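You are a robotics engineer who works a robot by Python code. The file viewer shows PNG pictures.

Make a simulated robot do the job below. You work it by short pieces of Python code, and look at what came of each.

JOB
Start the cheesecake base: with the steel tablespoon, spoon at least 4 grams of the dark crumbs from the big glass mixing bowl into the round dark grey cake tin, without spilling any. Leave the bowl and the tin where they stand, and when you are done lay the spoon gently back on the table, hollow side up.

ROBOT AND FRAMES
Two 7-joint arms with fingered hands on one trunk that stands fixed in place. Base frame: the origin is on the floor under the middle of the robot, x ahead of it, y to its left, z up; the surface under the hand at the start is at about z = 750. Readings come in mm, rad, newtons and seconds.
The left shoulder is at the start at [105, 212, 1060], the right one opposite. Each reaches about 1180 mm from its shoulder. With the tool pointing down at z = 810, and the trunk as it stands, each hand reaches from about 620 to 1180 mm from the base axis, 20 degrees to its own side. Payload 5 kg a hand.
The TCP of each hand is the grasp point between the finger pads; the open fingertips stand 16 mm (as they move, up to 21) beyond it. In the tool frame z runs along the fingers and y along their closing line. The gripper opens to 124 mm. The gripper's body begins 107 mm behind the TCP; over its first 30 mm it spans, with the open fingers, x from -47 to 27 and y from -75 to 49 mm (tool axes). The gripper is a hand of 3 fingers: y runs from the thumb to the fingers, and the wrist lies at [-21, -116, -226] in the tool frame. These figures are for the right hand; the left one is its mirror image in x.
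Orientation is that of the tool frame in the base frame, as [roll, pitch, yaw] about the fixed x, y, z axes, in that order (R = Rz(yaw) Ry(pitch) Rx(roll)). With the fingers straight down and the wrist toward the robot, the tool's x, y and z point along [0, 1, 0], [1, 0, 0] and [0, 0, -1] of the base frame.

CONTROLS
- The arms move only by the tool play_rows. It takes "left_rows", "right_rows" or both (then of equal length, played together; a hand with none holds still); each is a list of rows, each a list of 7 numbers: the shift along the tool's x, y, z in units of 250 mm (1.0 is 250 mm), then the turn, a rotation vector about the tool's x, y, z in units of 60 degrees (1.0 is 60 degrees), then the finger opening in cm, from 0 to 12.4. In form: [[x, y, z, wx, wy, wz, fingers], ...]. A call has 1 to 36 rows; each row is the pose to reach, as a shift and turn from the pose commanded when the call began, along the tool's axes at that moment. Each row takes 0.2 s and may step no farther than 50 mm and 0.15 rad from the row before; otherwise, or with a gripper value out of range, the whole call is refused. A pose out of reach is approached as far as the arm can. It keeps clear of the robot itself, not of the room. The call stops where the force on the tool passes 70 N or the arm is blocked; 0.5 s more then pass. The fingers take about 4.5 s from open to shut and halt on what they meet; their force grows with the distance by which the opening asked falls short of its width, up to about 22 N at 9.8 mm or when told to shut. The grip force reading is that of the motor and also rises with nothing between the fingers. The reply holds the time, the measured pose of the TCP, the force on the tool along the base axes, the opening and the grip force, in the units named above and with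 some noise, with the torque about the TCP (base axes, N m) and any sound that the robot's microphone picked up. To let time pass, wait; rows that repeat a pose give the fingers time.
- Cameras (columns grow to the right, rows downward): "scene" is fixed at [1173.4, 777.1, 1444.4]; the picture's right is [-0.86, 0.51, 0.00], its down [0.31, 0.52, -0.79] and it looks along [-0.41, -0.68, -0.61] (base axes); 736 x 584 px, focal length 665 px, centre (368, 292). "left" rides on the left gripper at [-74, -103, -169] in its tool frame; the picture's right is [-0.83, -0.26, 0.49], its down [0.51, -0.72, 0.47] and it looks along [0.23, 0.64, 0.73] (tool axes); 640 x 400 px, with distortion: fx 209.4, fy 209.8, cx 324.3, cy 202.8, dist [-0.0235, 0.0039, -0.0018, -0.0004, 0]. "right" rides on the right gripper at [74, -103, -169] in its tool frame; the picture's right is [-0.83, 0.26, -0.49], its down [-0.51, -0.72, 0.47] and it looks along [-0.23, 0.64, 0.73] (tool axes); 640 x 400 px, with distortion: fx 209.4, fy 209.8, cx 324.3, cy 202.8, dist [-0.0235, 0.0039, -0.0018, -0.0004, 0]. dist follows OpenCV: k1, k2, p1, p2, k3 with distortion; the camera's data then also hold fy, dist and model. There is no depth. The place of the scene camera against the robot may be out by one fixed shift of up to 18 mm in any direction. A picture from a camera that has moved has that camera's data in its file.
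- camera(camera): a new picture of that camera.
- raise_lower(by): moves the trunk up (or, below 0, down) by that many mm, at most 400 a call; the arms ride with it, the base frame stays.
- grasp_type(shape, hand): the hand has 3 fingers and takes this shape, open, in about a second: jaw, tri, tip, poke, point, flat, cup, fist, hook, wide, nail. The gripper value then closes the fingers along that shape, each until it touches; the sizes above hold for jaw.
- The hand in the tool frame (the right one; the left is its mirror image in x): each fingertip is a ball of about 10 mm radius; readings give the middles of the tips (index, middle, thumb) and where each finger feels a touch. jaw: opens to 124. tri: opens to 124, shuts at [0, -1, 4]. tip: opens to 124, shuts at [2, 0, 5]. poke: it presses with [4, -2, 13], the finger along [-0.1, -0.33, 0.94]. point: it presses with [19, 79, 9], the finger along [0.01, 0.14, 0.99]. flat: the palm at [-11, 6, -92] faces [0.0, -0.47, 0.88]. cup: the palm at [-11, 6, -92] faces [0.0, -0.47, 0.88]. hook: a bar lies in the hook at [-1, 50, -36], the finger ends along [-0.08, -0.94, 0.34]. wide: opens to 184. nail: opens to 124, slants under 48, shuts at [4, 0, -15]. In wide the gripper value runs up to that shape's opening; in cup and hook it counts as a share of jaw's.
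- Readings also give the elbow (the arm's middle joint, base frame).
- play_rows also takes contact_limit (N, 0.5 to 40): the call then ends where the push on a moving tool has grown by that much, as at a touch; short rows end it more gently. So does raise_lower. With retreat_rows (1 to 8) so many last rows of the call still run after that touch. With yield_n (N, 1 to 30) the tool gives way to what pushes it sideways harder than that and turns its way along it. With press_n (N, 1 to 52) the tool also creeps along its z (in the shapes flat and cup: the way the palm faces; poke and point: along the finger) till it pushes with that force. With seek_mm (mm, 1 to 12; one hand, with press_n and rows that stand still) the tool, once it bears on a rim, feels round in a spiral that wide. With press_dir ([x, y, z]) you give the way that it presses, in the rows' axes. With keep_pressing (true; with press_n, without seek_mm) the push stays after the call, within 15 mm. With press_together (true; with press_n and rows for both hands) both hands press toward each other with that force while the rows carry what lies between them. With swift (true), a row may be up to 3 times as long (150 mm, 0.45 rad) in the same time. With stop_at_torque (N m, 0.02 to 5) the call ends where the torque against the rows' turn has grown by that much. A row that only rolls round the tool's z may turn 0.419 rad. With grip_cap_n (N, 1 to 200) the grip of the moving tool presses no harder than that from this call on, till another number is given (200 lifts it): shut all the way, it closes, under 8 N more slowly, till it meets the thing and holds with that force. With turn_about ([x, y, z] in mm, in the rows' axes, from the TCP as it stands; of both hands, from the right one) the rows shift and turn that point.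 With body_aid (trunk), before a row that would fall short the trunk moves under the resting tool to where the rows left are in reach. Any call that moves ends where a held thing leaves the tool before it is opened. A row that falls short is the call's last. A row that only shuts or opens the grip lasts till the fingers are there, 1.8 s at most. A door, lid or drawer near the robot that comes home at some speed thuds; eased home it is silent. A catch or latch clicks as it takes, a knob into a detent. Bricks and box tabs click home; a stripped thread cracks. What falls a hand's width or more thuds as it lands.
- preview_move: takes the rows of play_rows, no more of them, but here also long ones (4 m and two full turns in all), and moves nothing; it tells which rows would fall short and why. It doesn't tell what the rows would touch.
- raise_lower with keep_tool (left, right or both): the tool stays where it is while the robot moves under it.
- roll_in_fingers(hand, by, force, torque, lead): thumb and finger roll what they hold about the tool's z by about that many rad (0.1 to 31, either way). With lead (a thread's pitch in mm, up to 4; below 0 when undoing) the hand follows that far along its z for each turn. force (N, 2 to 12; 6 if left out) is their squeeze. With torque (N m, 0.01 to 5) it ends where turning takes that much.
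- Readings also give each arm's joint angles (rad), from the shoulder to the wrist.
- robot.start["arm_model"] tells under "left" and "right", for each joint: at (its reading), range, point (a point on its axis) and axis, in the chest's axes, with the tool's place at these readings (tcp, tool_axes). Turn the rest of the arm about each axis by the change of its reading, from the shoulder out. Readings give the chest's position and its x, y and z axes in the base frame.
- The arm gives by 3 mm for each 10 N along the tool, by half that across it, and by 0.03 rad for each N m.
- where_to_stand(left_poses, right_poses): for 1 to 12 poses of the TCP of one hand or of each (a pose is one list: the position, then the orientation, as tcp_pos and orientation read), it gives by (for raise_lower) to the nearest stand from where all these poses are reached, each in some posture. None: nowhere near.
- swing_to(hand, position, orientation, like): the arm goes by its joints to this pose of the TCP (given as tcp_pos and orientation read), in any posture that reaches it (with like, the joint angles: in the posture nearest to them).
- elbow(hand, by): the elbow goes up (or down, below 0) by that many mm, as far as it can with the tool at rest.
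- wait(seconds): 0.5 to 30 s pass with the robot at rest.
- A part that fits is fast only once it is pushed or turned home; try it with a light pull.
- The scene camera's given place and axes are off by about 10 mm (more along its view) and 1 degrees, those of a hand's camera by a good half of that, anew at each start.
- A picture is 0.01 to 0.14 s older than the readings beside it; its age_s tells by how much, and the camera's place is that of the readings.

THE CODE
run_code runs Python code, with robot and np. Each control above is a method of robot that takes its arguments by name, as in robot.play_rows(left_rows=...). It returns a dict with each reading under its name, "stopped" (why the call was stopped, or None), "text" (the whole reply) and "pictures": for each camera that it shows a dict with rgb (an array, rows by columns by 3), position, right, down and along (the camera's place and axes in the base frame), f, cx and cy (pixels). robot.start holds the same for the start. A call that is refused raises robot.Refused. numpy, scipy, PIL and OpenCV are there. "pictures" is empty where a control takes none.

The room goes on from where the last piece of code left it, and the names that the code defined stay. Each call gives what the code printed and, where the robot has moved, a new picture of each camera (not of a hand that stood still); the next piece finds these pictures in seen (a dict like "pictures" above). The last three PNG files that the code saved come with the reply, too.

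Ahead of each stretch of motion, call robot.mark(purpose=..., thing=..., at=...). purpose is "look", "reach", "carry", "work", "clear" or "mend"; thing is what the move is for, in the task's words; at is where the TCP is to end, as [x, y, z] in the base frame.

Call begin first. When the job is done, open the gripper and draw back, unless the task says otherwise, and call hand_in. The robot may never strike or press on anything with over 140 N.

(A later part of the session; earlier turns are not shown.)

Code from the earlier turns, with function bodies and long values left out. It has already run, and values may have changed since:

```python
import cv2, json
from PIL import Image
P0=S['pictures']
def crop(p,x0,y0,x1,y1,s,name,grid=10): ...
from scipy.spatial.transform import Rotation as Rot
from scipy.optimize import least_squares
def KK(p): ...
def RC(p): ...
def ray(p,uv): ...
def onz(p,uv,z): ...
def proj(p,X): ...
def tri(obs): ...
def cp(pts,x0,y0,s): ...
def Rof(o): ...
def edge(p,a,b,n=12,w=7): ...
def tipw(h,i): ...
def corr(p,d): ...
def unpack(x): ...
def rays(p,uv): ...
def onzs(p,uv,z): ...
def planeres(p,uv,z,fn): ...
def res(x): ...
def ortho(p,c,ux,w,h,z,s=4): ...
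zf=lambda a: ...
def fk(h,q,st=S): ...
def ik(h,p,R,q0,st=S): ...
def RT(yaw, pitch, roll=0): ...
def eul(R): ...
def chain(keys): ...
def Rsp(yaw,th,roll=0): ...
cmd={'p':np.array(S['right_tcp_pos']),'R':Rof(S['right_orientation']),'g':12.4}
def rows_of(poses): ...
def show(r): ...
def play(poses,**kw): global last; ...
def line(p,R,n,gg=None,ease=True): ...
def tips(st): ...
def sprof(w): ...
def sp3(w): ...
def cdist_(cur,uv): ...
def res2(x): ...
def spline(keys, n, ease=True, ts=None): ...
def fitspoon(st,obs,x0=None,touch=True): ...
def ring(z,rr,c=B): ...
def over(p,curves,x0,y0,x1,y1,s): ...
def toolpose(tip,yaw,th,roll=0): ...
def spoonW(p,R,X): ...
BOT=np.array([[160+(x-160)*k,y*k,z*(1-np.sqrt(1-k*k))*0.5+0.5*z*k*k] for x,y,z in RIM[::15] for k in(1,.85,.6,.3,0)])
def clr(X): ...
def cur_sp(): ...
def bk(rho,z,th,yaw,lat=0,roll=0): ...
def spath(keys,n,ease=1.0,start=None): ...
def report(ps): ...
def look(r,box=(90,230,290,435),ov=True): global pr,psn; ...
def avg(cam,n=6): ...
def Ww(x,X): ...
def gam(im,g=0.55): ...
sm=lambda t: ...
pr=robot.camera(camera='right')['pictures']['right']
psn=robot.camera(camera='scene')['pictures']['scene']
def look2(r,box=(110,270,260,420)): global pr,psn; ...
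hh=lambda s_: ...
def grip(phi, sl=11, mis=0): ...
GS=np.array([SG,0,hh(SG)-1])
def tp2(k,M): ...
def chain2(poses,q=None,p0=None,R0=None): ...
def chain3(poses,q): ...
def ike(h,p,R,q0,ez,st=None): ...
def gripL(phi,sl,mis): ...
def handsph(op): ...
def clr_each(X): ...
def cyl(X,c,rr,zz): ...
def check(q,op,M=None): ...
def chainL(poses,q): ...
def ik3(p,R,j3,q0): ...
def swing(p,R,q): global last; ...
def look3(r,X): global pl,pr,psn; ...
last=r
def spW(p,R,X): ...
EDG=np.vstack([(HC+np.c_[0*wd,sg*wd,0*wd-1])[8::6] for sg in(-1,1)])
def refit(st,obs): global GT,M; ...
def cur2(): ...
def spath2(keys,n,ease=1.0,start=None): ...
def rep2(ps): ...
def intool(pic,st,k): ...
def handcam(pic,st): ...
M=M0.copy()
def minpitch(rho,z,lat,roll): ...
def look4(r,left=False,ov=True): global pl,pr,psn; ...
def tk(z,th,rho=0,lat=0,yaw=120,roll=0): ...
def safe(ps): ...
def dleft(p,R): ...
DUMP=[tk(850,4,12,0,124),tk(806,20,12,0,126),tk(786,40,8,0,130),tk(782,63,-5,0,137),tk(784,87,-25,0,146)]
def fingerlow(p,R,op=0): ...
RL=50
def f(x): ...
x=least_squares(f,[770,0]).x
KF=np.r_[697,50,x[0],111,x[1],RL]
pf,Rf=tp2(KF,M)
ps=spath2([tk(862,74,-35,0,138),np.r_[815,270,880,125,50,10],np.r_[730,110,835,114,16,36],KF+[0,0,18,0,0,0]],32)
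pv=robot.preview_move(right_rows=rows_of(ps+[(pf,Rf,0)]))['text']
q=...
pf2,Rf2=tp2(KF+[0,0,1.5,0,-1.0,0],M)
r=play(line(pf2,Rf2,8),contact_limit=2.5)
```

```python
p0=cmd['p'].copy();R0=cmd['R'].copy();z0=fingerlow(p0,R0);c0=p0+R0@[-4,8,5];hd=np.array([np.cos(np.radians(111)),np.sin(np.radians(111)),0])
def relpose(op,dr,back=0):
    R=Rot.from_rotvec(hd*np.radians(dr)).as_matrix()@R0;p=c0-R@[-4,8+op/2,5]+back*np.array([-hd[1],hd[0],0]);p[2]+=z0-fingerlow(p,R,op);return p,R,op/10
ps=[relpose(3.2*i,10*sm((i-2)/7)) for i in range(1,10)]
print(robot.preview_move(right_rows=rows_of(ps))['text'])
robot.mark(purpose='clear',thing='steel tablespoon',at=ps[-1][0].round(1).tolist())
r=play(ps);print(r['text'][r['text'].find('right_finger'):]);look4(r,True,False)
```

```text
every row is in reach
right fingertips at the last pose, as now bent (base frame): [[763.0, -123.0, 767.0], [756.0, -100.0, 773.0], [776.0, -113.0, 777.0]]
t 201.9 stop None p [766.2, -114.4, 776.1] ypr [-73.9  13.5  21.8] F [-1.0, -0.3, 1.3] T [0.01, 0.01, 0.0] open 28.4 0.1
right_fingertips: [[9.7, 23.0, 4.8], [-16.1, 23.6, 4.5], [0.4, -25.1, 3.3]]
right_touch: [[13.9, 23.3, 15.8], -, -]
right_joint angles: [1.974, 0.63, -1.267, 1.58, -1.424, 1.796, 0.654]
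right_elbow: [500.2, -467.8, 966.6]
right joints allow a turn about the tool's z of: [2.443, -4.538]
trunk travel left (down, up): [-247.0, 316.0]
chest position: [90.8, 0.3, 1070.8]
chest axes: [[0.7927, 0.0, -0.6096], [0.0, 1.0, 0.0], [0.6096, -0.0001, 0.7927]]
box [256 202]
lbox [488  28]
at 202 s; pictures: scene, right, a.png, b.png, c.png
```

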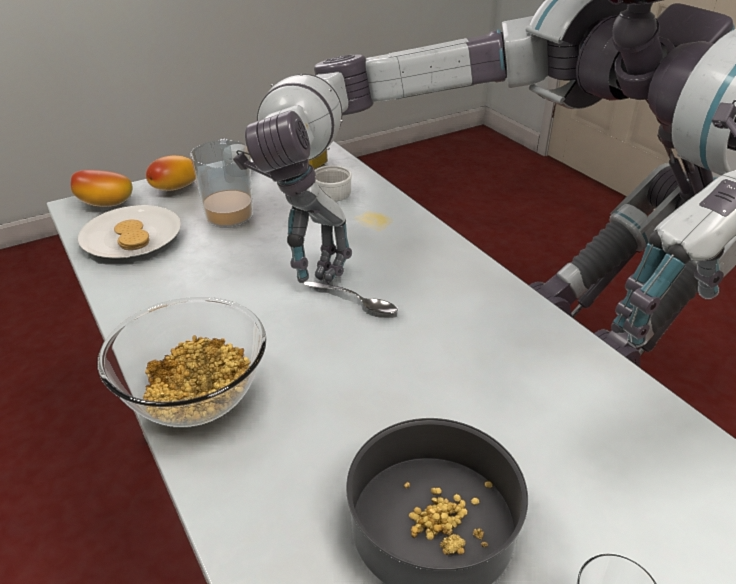

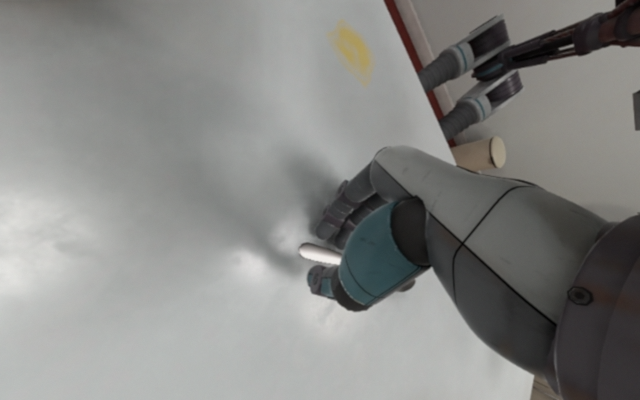

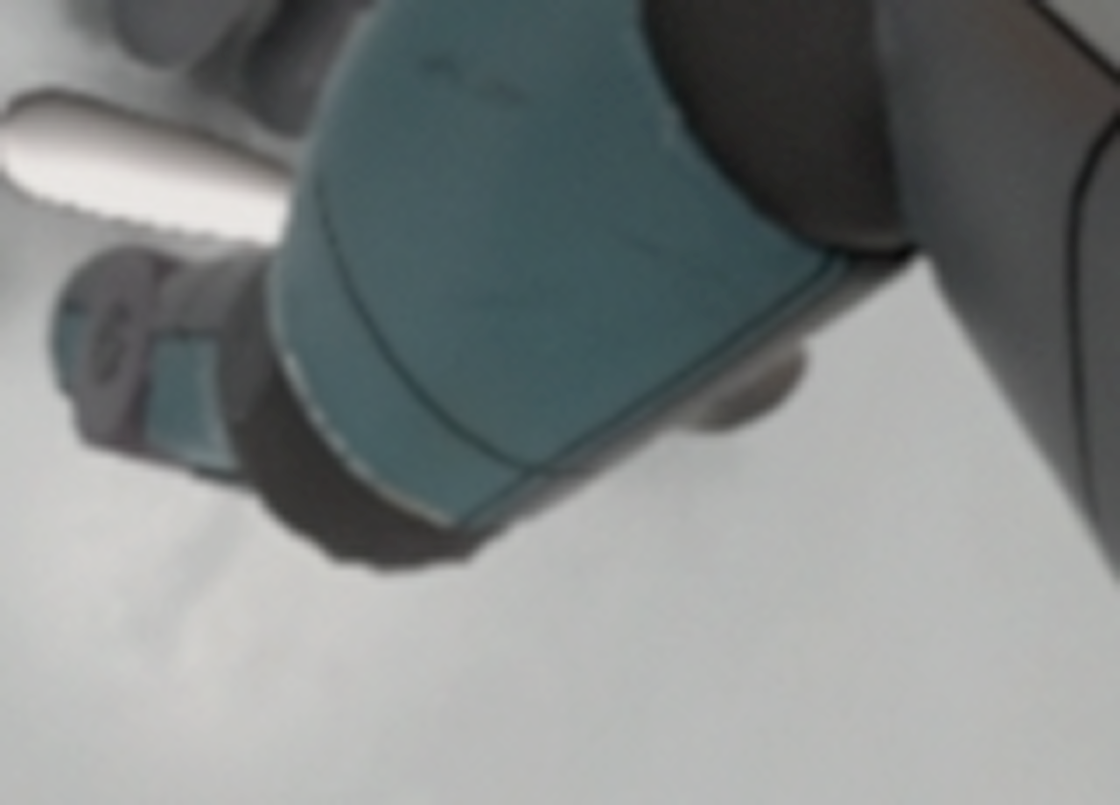

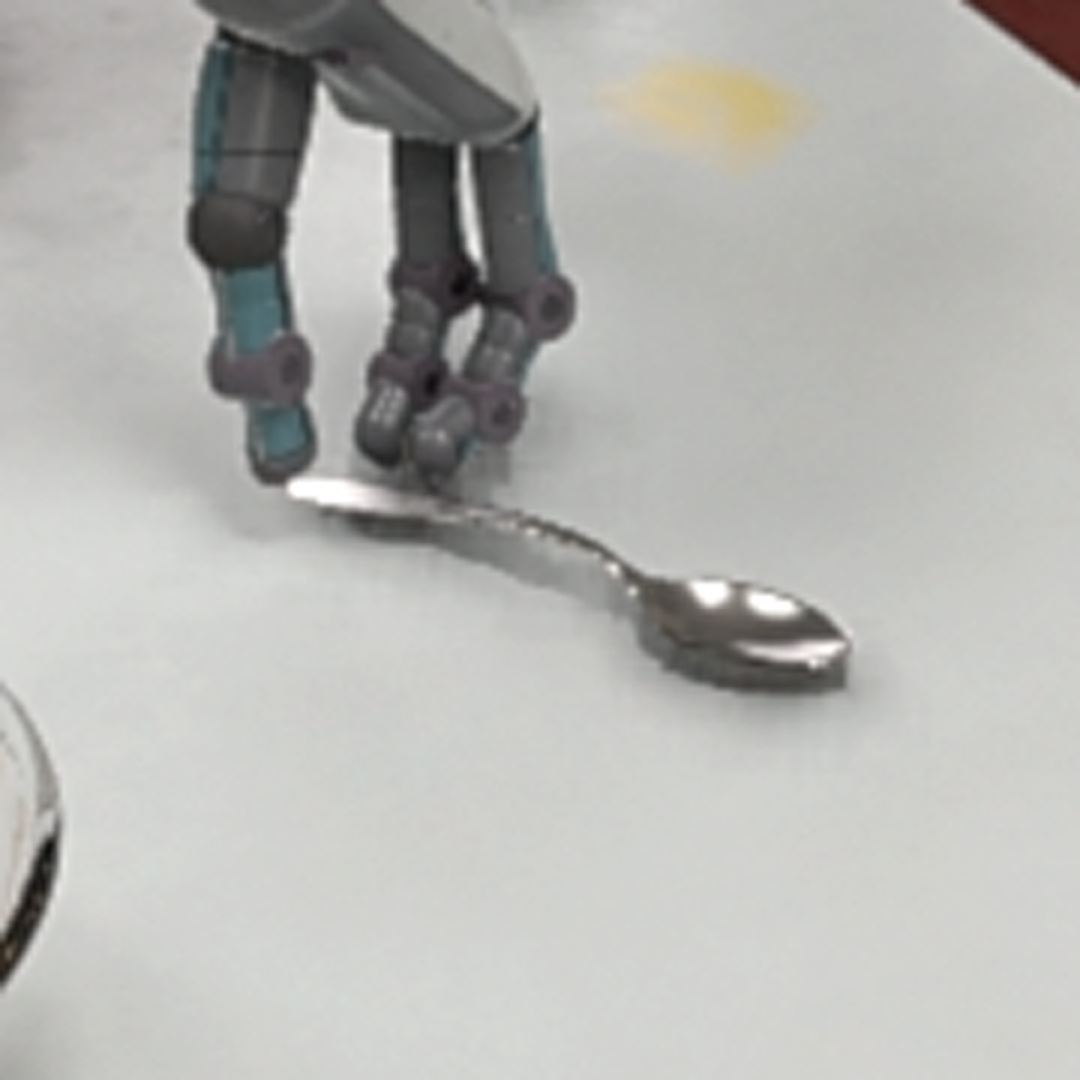

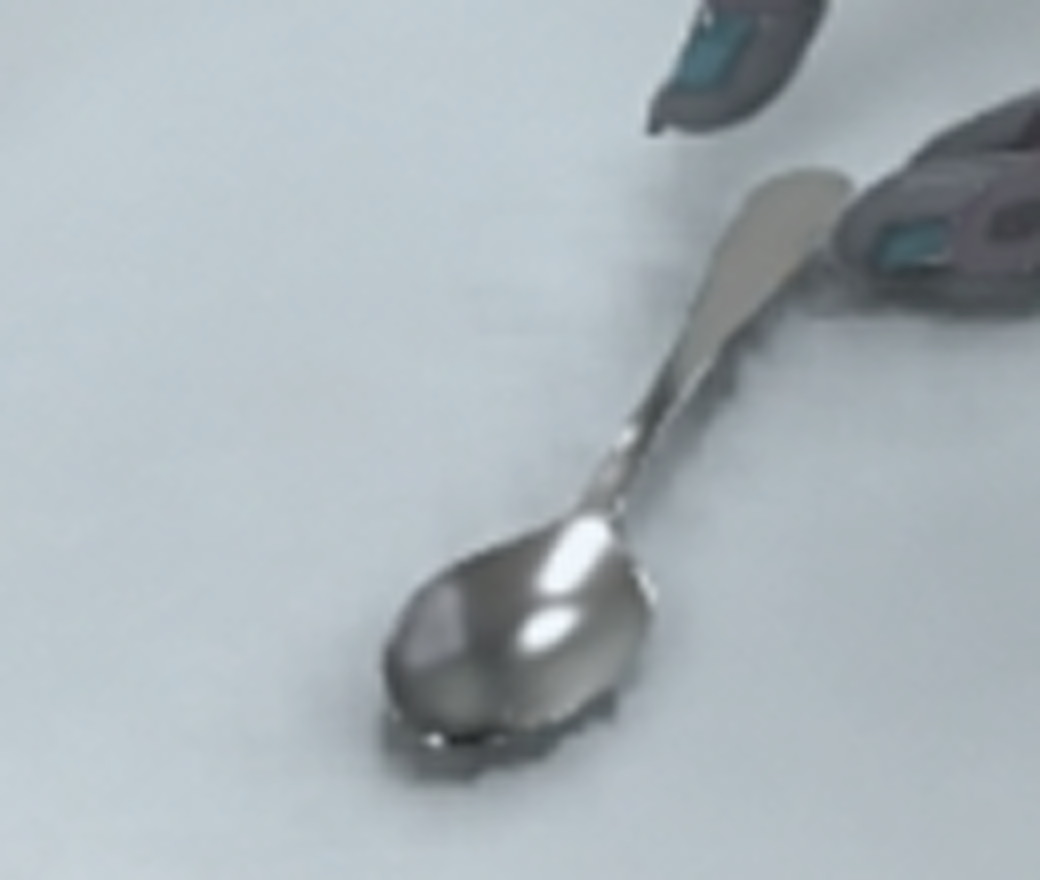

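```python
p0=cmd['p'].copy();R0=cmd['R'].copy();ps=[]
for i in range(1,19):
    a=sm(i/18);b=sm((i-3)/15)
    ps.append((p0+[-90*b,-20*b,200*a+min(i,2)*1.5],Rot.from_rotvec(hd*np.radians(-30*b)).as_matrix()@R0,min(12.4,2.9+0.6*max(0,i-2))))
pv=robot.preview_move(right_rows=rows_of(ps))['text'];print(pv)
robot.mark(purpose='clear',thing='steel tablespoon',at=ps[-1][0].round(1).tolist())
r=play(ps)
F={k:avg(k,3) for k in('scene','left')}
def dif(a,b):
    a=cv2.GaussianBlur(a.astype(np.float32),(0,0),1);b=cv2.GaussianBlur(b.astype(np.float32),(0,0),1);return np.clip(4*np.abs(a-b),0,255).astype(np.uint8)
Image.fromarray(cv2.resize(dif(F['scene']['rgb'],P0['scene']['rgb']),None,fx=1.5,fy=1.5)).save('a.png')
crop(F['scene'],0,120,600,584,2,'b.png',0);crop(F['left'],200,0,640,260,3,'c.png',0)
```

```text
every row is in reach
right fingertips at the last pose, as now bent (base frame): [[669.0, -142.0, 957.0], [658.0, -120.0, 962.0], [694.0, -132.0, 997.0]]
t 205.9 stop None p [677.3, -135.0, 979.7] ypr [-66.6  13.9  52.3] F [-0.4, 0.4, 0.1] T [0.01, 0.02, 0.0] open 99.8 0.0
at 206 s; pictures: scene, right, a.png, b.png, c.png
```

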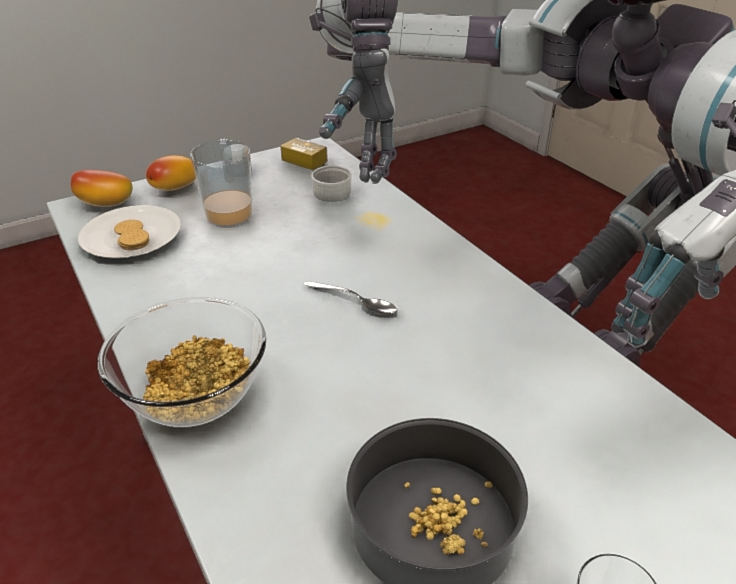

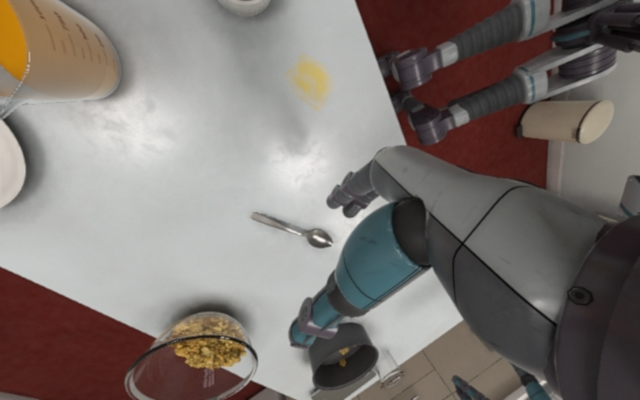

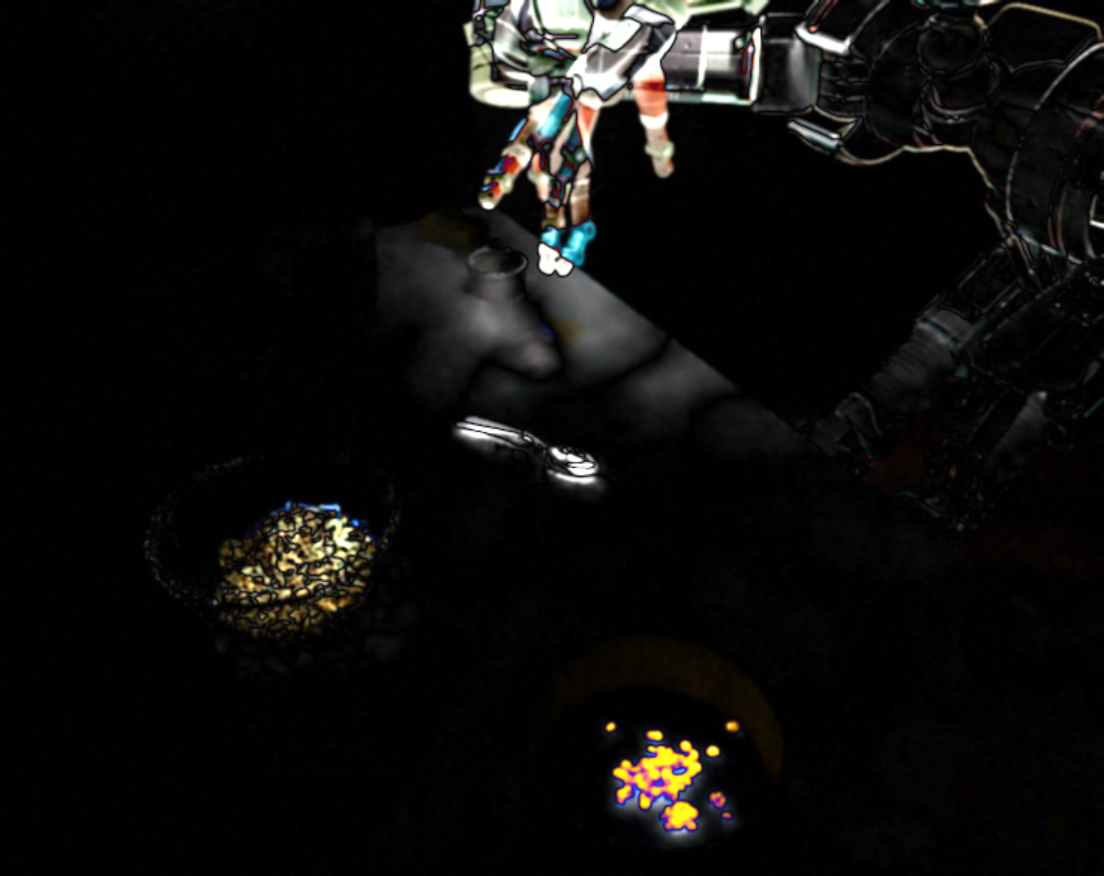

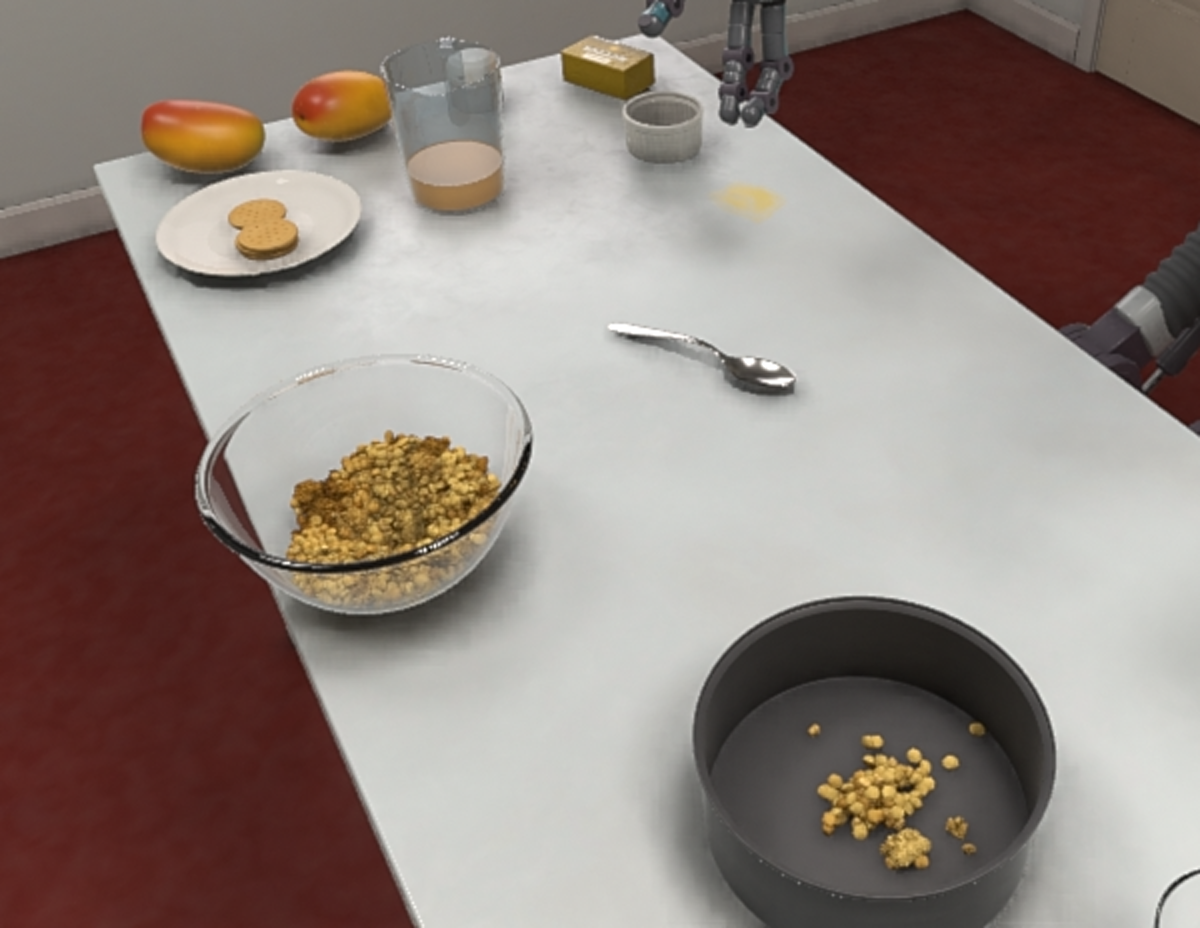

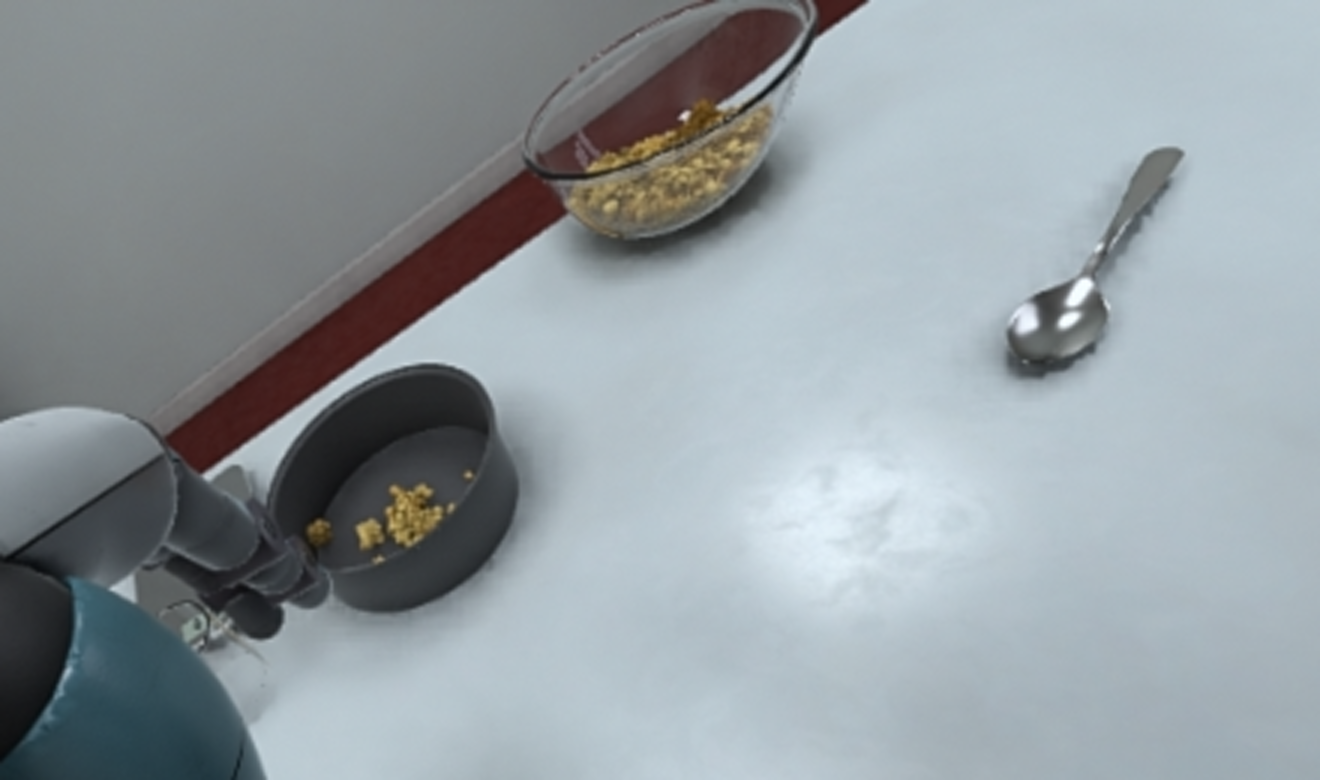

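Request:
hand_in()

```text
Handed in.
```

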